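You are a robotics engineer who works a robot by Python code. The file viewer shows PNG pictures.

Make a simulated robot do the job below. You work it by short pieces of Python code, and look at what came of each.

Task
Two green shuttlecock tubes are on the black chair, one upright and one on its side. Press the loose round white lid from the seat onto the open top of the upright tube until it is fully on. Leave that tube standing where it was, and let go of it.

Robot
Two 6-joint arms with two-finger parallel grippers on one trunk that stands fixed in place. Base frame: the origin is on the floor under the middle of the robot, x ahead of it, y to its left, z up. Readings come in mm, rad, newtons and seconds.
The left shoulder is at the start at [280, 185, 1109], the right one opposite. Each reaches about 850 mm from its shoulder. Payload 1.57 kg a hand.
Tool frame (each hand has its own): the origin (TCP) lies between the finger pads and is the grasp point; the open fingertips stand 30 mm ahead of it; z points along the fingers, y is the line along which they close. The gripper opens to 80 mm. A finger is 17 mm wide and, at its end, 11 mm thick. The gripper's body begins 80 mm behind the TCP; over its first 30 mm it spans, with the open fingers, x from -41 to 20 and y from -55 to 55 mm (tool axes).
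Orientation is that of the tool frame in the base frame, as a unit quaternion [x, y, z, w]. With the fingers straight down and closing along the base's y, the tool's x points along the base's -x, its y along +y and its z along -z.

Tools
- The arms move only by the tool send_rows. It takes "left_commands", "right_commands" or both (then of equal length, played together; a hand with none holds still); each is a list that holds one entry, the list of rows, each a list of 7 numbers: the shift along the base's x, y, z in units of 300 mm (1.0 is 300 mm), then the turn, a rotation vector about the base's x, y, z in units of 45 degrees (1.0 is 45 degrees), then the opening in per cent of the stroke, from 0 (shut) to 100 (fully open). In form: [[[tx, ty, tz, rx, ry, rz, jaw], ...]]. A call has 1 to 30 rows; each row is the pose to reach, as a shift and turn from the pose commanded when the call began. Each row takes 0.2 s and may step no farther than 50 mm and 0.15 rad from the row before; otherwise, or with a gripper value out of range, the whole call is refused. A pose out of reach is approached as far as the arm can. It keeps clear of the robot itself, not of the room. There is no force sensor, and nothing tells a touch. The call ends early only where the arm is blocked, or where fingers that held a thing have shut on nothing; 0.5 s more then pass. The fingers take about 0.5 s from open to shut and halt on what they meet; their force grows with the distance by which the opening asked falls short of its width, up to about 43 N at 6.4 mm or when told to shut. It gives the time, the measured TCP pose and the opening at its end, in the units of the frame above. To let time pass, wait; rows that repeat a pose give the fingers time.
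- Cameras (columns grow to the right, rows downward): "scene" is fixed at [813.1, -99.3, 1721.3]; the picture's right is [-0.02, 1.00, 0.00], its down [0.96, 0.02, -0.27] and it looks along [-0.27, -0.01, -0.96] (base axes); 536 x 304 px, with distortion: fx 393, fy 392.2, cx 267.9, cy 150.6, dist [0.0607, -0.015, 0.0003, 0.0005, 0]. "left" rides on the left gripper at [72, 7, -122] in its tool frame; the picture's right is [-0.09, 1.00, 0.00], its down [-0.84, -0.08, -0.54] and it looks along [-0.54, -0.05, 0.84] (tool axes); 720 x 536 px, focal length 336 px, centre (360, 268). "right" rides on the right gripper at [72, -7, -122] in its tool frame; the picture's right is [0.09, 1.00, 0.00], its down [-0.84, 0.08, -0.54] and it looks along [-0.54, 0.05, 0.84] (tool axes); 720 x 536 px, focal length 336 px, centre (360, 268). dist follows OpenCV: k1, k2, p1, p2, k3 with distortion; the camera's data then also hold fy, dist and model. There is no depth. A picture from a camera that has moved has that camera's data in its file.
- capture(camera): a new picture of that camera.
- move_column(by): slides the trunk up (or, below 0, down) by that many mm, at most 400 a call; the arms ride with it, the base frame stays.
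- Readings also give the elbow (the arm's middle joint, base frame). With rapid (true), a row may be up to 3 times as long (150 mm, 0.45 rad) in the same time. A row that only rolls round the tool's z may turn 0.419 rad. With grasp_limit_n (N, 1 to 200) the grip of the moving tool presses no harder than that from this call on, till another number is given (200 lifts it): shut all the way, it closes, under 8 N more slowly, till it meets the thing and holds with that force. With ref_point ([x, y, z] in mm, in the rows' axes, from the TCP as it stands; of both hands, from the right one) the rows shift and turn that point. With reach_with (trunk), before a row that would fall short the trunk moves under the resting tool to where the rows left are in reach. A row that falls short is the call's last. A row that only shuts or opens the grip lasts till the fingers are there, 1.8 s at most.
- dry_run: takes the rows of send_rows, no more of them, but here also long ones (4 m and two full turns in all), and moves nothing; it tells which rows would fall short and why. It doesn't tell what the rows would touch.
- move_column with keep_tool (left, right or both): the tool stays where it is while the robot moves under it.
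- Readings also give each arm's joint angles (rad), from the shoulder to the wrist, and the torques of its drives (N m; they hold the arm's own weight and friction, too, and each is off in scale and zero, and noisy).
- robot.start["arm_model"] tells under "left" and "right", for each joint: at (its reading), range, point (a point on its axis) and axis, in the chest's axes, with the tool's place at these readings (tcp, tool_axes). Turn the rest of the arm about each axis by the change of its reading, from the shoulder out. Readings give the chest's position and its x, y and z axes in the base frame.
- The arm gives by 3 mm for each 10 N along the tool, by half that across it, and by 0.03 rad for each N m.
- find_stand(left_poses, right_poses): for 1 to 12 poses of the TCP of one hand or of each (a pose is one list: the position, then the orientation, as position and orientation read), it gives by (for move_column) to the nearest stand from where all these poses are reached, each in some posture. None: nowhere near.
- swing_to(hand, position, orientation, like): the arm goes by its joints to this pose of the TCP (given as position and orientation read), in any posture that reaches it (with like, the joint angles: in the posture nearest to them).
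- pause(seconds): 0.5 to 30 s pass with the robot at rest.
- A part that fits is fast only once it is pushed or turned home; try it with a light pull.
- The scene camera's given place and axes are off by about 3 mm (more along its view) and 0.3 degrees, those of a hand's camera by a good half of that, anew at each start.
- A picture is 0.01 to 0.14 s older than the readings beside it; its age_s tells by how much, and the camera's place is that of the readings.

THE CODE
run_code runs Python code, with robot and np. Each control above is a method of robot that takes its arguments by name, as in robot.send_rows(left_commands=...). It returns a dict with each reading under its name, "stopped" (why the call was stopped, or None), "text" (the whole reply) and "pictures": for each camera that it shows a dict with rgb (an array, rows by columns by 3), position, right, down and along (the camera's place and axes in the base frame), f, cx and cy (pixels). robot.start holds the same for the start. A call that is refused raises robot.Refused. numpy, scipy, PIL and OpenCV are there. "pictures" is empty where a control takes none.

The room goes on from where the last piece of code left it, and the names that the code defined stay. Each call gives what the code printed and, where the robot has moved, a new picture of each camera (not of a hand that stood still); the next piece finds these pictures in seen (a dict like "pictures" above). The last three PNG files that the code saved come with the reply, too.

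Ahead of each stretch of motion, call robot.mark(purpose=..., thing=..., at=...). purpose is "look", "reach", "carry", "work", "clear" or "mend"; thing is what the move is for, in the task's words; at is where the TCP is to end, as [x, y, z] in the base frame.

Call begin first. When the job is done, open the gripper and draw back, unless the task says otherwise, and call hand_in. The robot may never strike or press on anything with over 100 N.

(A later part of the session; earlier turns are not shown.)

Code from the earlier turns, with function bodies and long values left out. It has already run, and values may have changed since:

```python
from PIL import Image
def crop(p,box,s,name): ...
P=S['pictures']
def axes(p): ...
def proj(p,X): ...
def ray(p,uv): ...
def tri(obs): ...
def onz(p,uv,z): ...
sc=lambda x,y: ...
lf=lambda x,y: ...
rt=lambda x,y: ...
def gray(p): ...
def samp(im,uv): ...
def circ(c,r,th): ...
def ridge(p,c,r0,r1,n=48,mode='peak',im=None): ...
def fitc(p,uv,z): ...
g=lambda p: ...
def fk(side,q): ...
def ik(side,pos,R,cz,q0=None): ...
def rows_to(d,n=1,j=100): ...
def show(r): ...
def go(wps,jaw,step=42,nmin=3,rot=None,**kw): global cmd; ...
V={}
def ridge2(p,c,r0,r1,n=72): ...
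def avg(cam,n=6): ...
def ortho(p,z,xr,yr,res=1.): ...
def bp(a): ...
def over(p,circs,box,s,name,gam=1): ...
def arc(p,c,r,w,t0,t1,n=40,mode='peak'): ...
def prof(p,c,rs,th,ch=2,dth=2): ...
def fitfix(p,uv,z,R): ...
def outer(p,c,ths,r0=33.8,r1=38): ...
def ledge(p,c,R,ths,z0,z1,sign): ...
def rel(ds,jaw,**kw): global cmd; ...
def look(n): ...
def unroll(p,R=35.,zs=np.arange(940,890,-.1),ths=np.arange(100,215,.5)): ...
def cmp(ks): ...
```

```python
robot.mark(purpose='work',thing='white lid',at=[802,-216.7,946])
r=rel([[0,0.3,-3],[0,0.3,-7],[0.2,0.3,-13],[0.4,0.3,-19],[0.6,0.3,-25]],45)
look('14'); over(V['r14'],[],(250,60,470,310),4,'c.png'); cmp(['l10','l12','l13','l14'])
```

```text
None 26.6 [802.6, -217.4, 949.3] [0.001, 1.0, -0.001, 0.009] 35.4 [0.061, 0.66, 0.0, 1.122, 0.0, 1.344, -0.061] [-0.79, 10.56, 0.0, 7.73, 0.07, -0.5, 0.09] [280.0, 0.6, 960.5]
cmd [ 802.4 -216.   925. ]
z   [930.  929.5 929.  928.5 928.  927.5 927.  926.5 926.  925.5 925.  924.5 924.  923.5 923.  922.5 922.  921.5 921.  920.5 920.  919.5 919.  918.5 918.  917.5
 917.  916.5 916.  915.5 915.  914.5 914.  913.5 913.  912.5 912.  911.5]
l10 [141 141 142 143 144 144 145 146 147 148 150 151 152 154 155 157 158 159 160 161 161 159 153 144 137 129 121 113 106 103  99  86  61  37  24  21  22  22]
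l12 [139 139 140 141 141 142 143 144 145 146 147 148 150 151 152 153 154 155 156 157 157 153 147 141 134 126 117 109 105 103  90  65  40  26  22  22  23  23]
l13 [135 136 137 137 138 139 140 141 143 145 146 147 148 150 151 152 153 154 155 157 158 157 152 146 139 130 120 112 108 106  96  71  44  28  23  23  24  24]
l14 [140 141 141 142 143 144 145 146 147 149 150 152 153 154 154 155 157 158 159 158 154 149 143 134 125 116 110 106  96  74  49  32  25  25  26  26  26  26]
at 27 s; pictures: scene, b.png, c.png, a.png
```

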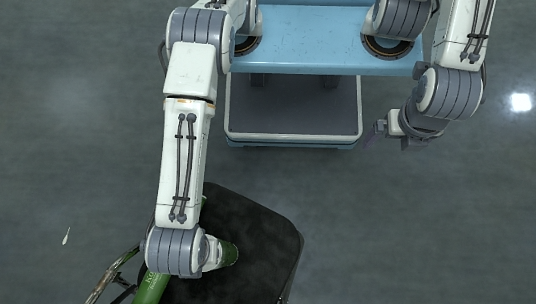

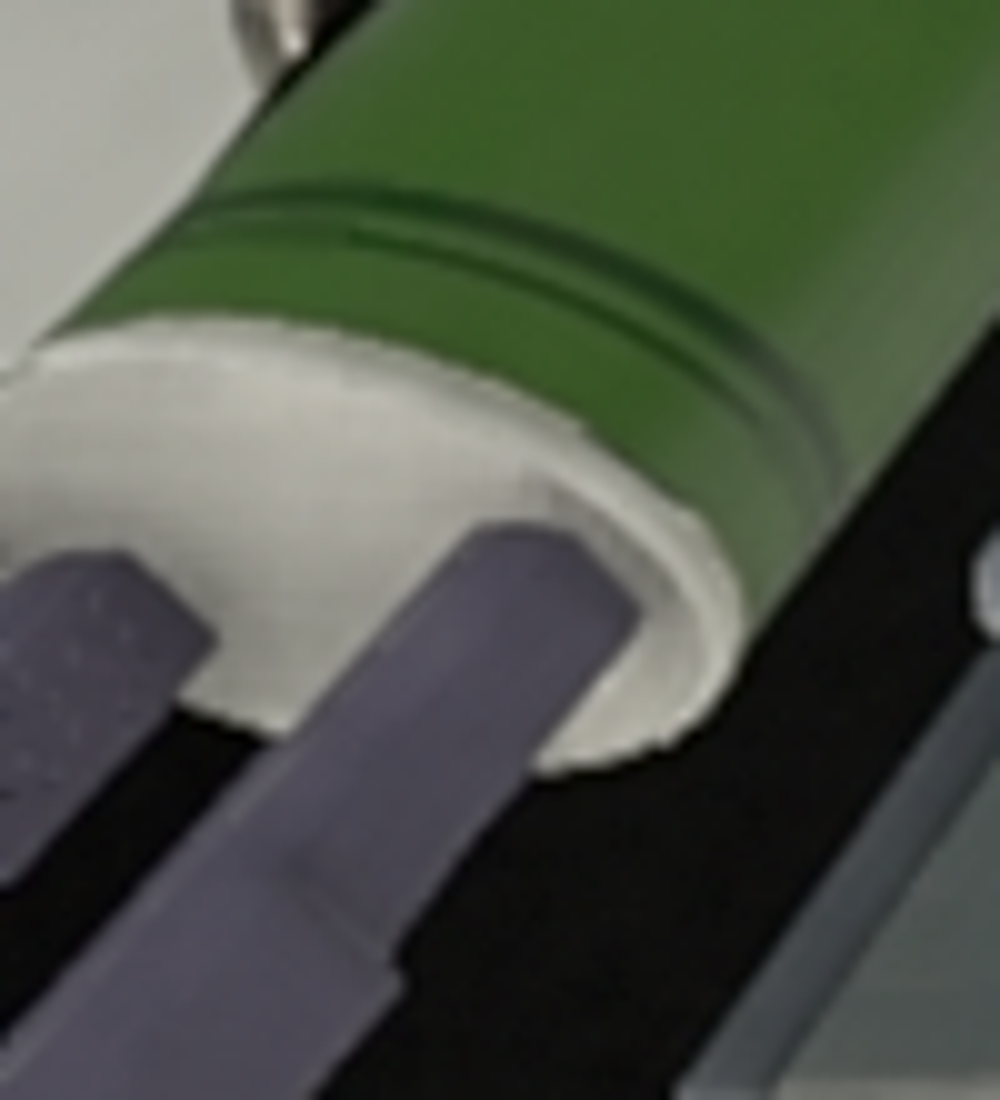

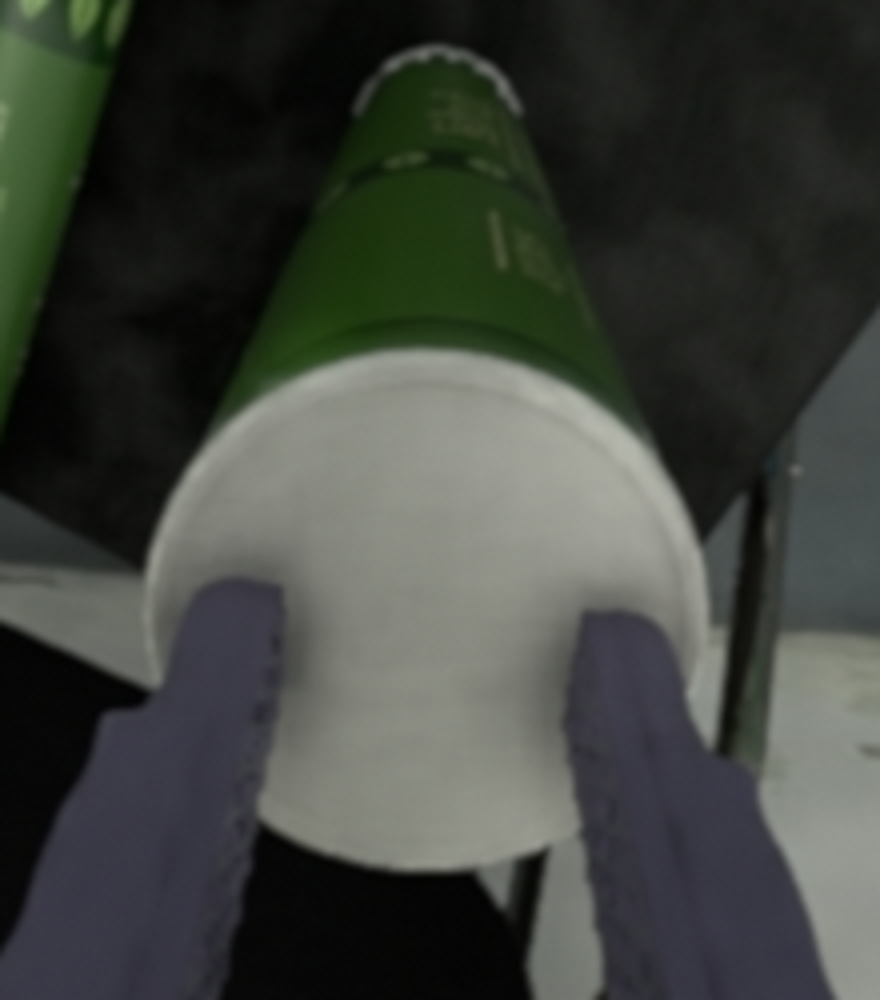

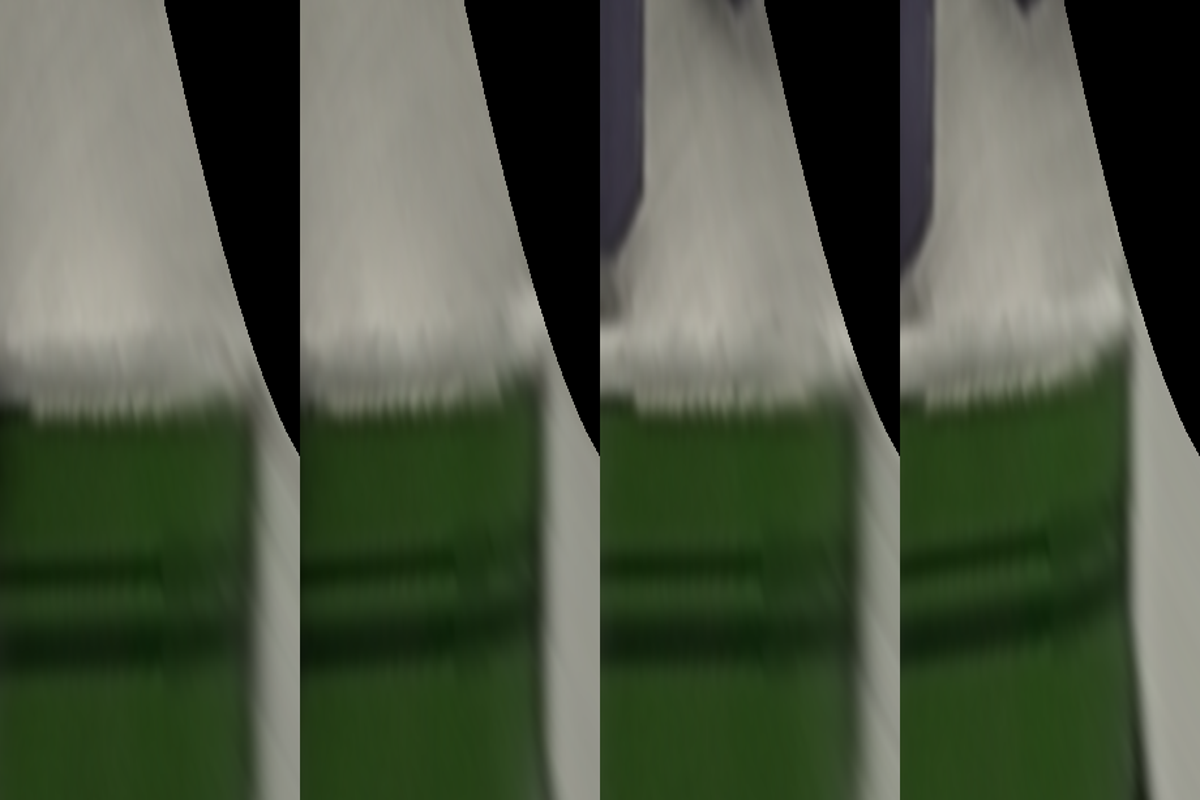

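```python
robot.mark(purpose='work',thing='white lid',at=[802,-217,949])
r=rel([[-.2,0,9],[-.4,-.1,18],[-.6,-.3,25],[-.6,-.3,29],[-.6,-.3,30],[-.6,-.3,30],[-.8,-.6,24],[-.8,-.6,20.7]],[45,45,45,45,45,100,100,100])
V['l15']=avg('left',3); V['r15']=avg('right',3)
r=rel([[0,0,0],[0,0,0],[0,0,2],[0,0,4],[0,0,5]],0,grasp_limit_n=15)
look('16'); over(V['r16'],[],(250,60,470,310),4,'c.png'); cmp(['l13','l15','l16'])
```

```text
None 28.9 [801.7, -218.4, 944.8] [0.001, 1.0, 0.0, -0.001] 80.2 [0.063, 0.665, 0.0, 1.117, 0.0, 1.363, -0.063] [-0.13, -15.79, -0.06, -5.13, -0.03, -0.14, 0.04] [280.5, -0.7, 960.8]
cmd [ 801.6 -216.6  945.7]
None 31.0 [803.3, -217.6, 949.1] [0.001, 1.0, 0.0, -0.001] 70.0 [0.063, 0.667, 0.0, 1.103, 0.0, 1.375, -0.061] [0.15, -17.0, 0.11, -5.94, -0.02, 0.04, 0.03] [280.5, -0.7, 960.8]
cmd [ 801.6 -216.6  950.7]
z   [930.  929.5 929.  928.5 928.  927.5 927.  926.5 926.  925.5 925.  924.5 924.  923.5 923.  922.5 922.  921.5 921.  920.5 920.  919.5 919.  918.5 918.  917.5
 917.  916.5 916.  915.5 915.  914.5 914.  913.5 913.  912.5 912.  911.5]
l13 [135 136 137 137 138 139 140 141 143 145 146 147 148 150 151 152 153 154 155 157 158 157 152 146 139 130 120 112 108 106  96  71  44  28  23  23  24  24]
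l15 [149 150 150 151 151 152 152 153 154 155 156 157 158 159 160 161 162 163 164 166 165 160 151 143 136 128 119 110 106 104  96  75  48  29  22  22  23  23]
l16 [152 153 154 155 156 157 158 159 159 160 161 162 161 155 148 140 132 123 115 108 104 102  89  63  38  25  22  23  24  24  24  24  24  24  24  24  24  25]
at 31 s; pictures: scene, right, b.png, c.png, a.png
```

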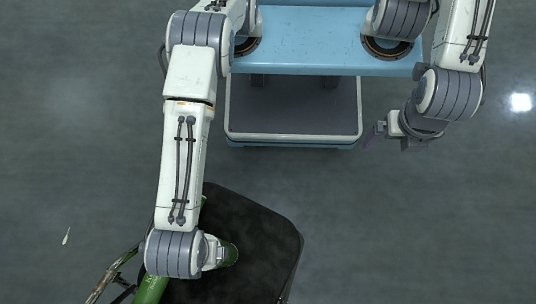

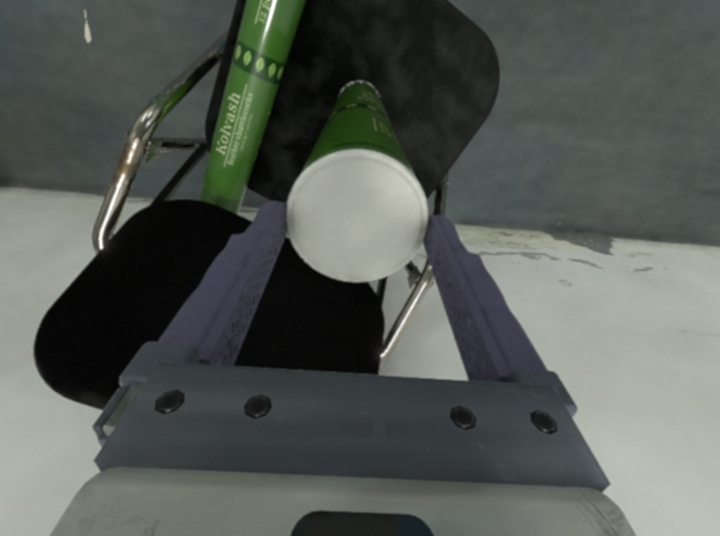

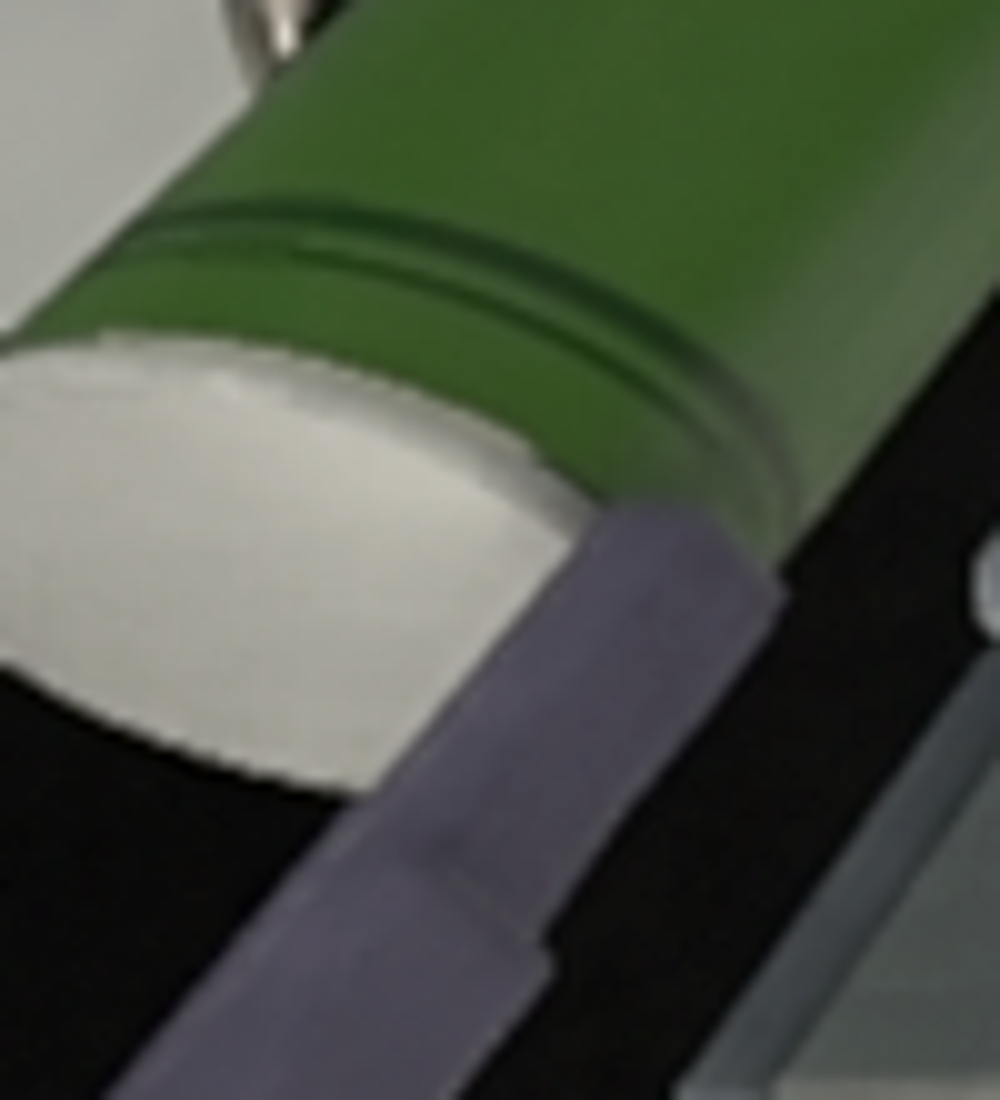

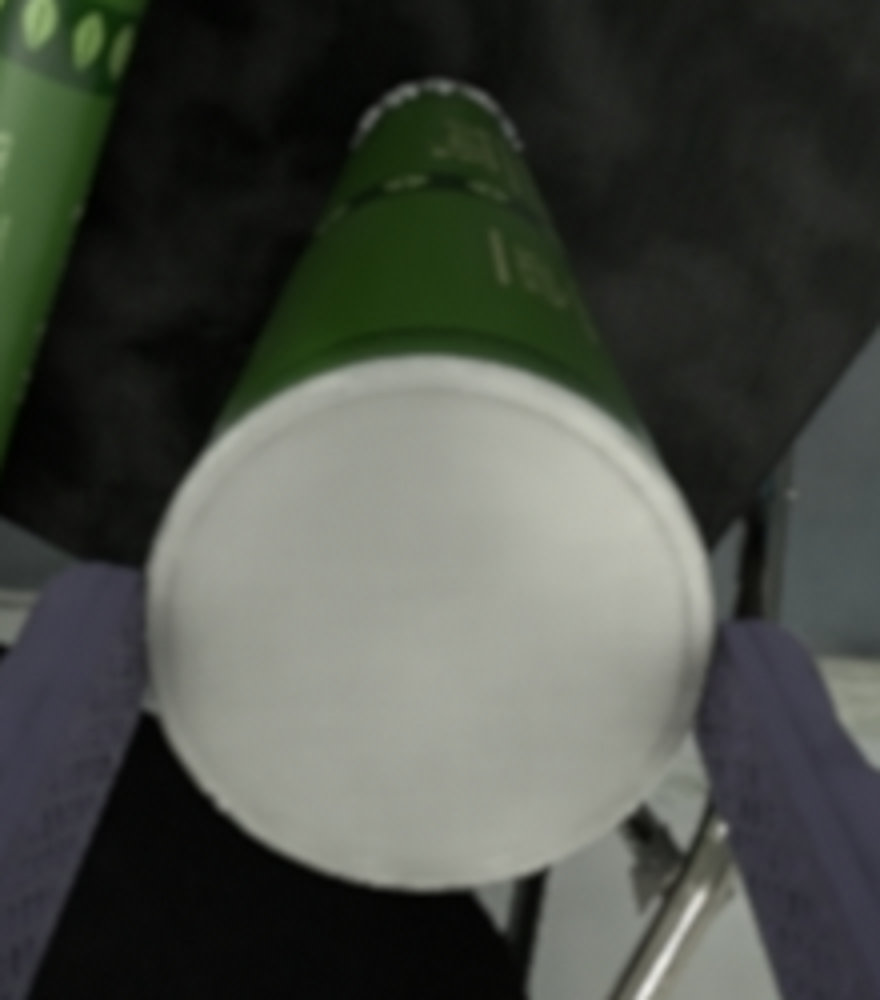

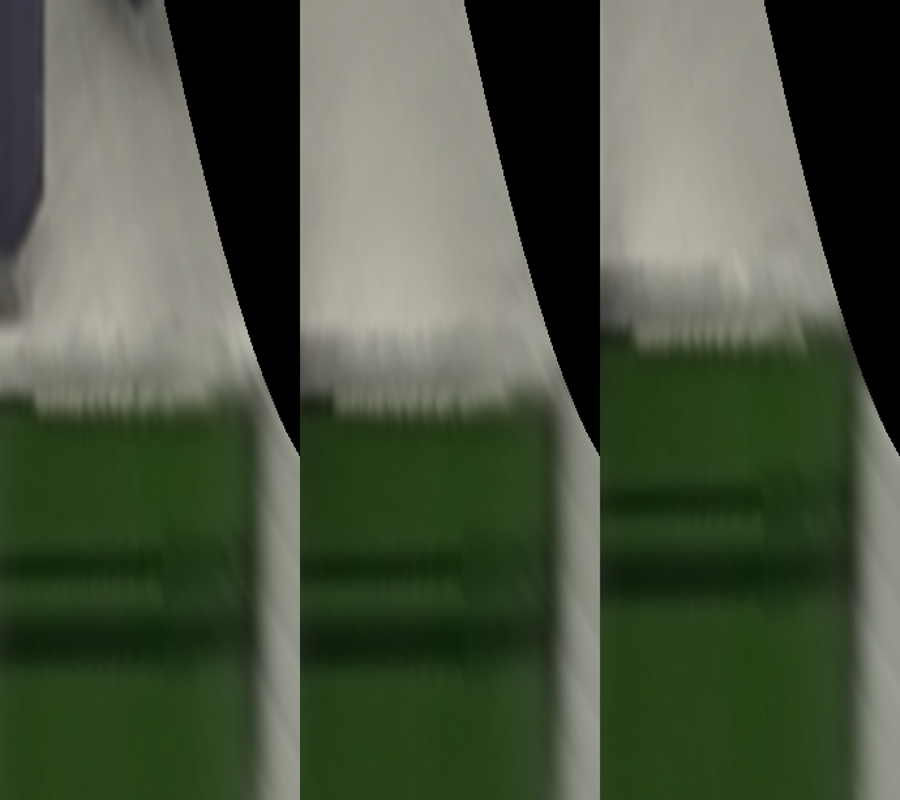

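```python
robot.mark(purpose='work',thing='upright tube',at=[802,-217,944])
r=rel([[0,0,-2.5],[0,0,-5],[0,0,-6.5]],0)
robot.mark(purpose='clear',thing='upright tube',at=[670,-205,1020])
r=rel([[0,0,0],[0,0,12],[-3,0,38],[-25,2,62],[-65,6,73],[-108,10,76],[-131,12,76]],100)
look('17'); over(V['r17'],[],(250,120,450,370),4,'c.png')
s=robot.capture(camera='scene')['pictures']['scene']
Image.fromarray(np.hstack([P['scene']['rgb'][170:304,120:320],s['rgb'][170:304,120:320]])).resize((1400,469),Image.BICUBIC).save('a.png')
```

```text
None 32.0 [801.9, -217.4, 944.2] [0.001, 1.0, 0.0, -0.001] 70.0 [0.061, 0.667, 0.0, 1.114, 0.0, 1.363, -0.059] [0.58, -13.89, 0.1, -4.88, -0.02, -0.08, -0.01] [280.4, -0.7, 960.9]
cmd [ 801.6 -216.6  944.2]
None 34.2 [669.5, -206.2, 1019.7] [0.001, 1.0, -0.001, 0.0] 79.8 [0.052, 0.194, 0.0, 1.604, -0.002, 1.344, -0.052] [0.56, -9.41, 0.1, -5.72, 0.02, 0.04, 0.01] [280.5, -0.7, 960.8]
cmd [ 670.6 -204.6 1020.2]
at 34 s; pictures: scene, right, b.png, c.png, a.png
```

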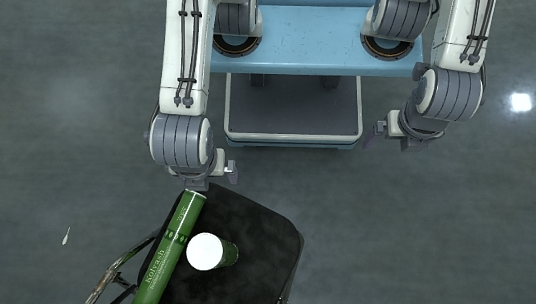

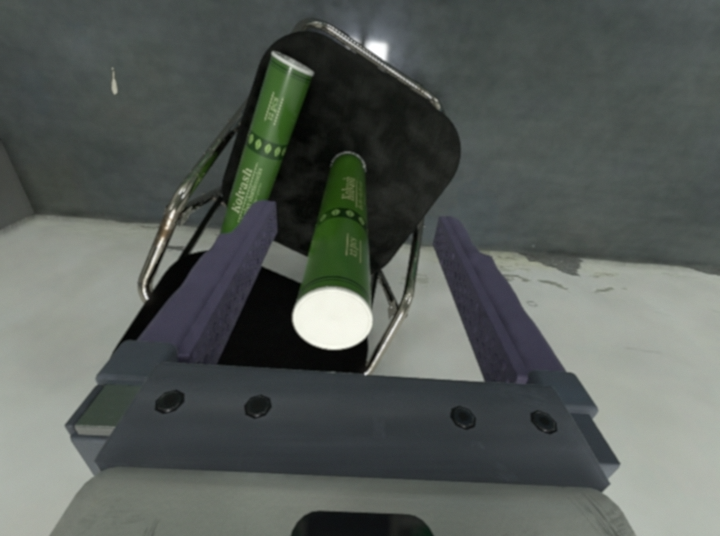

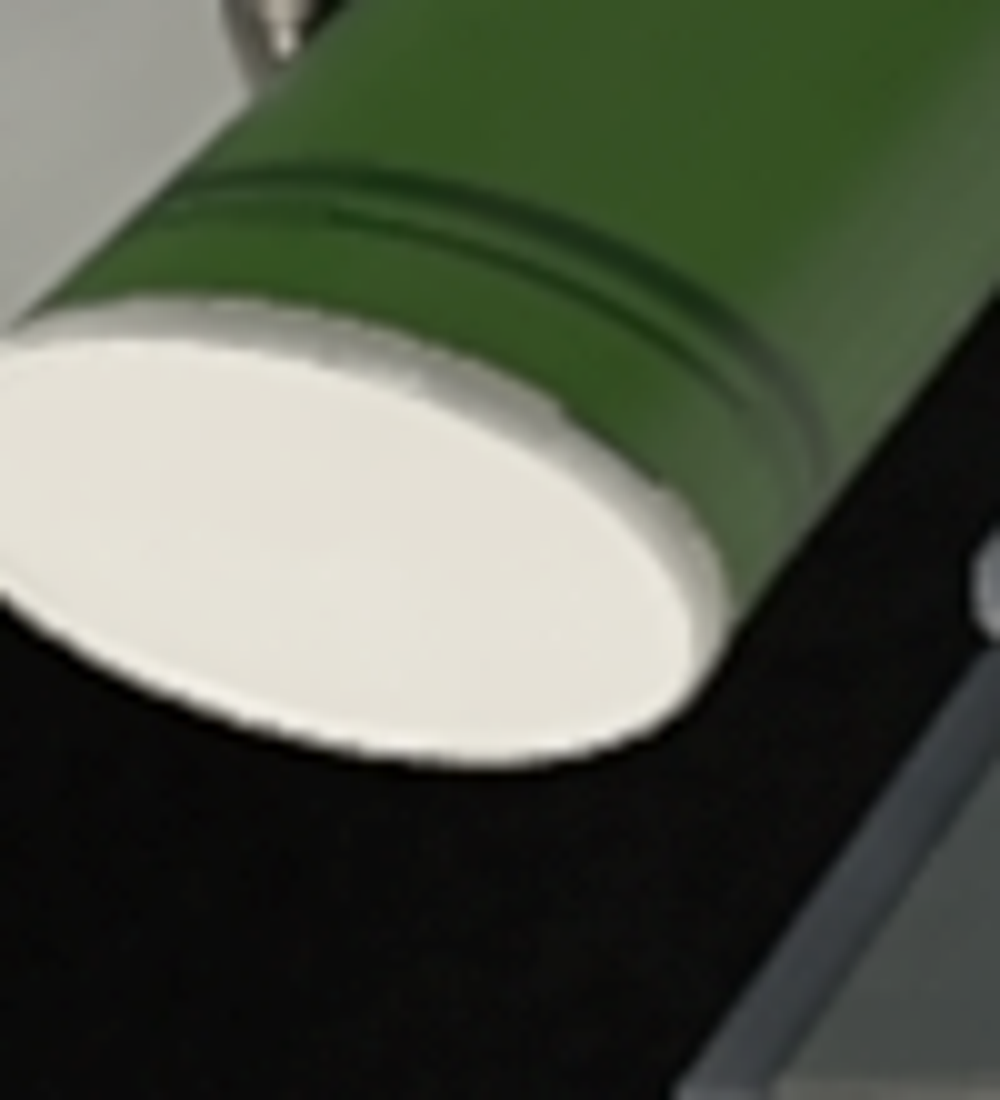

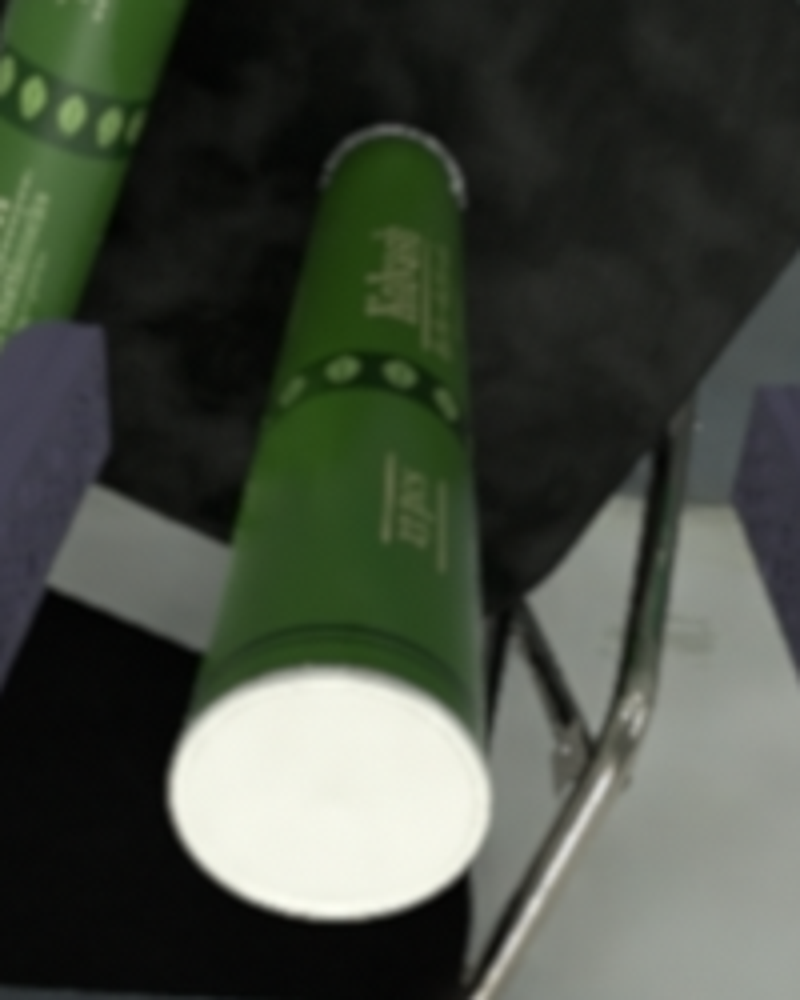

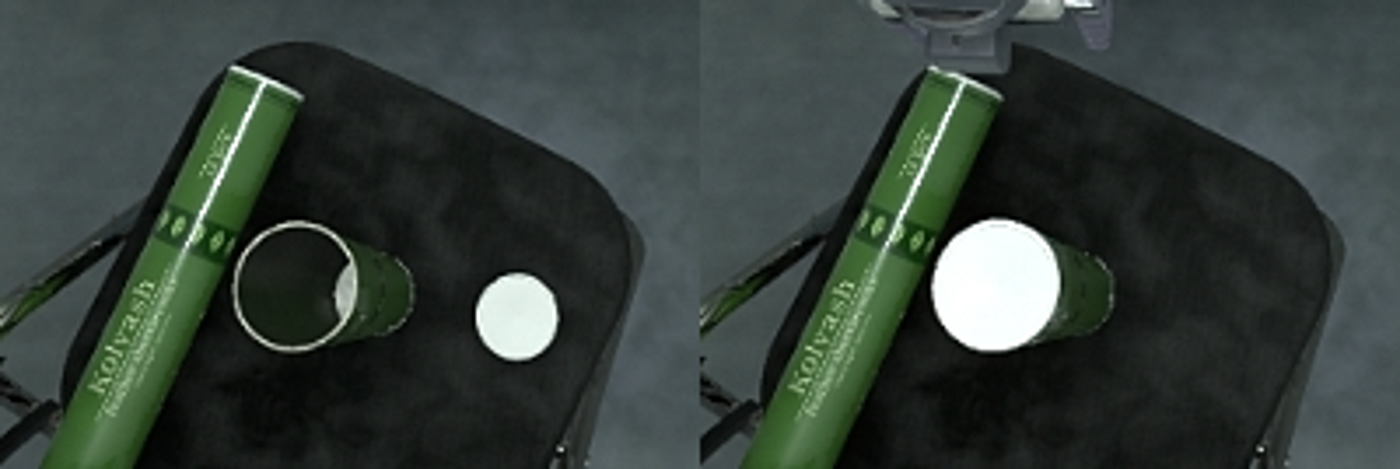

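Request:
hand_in()

```text
Handed in.
```

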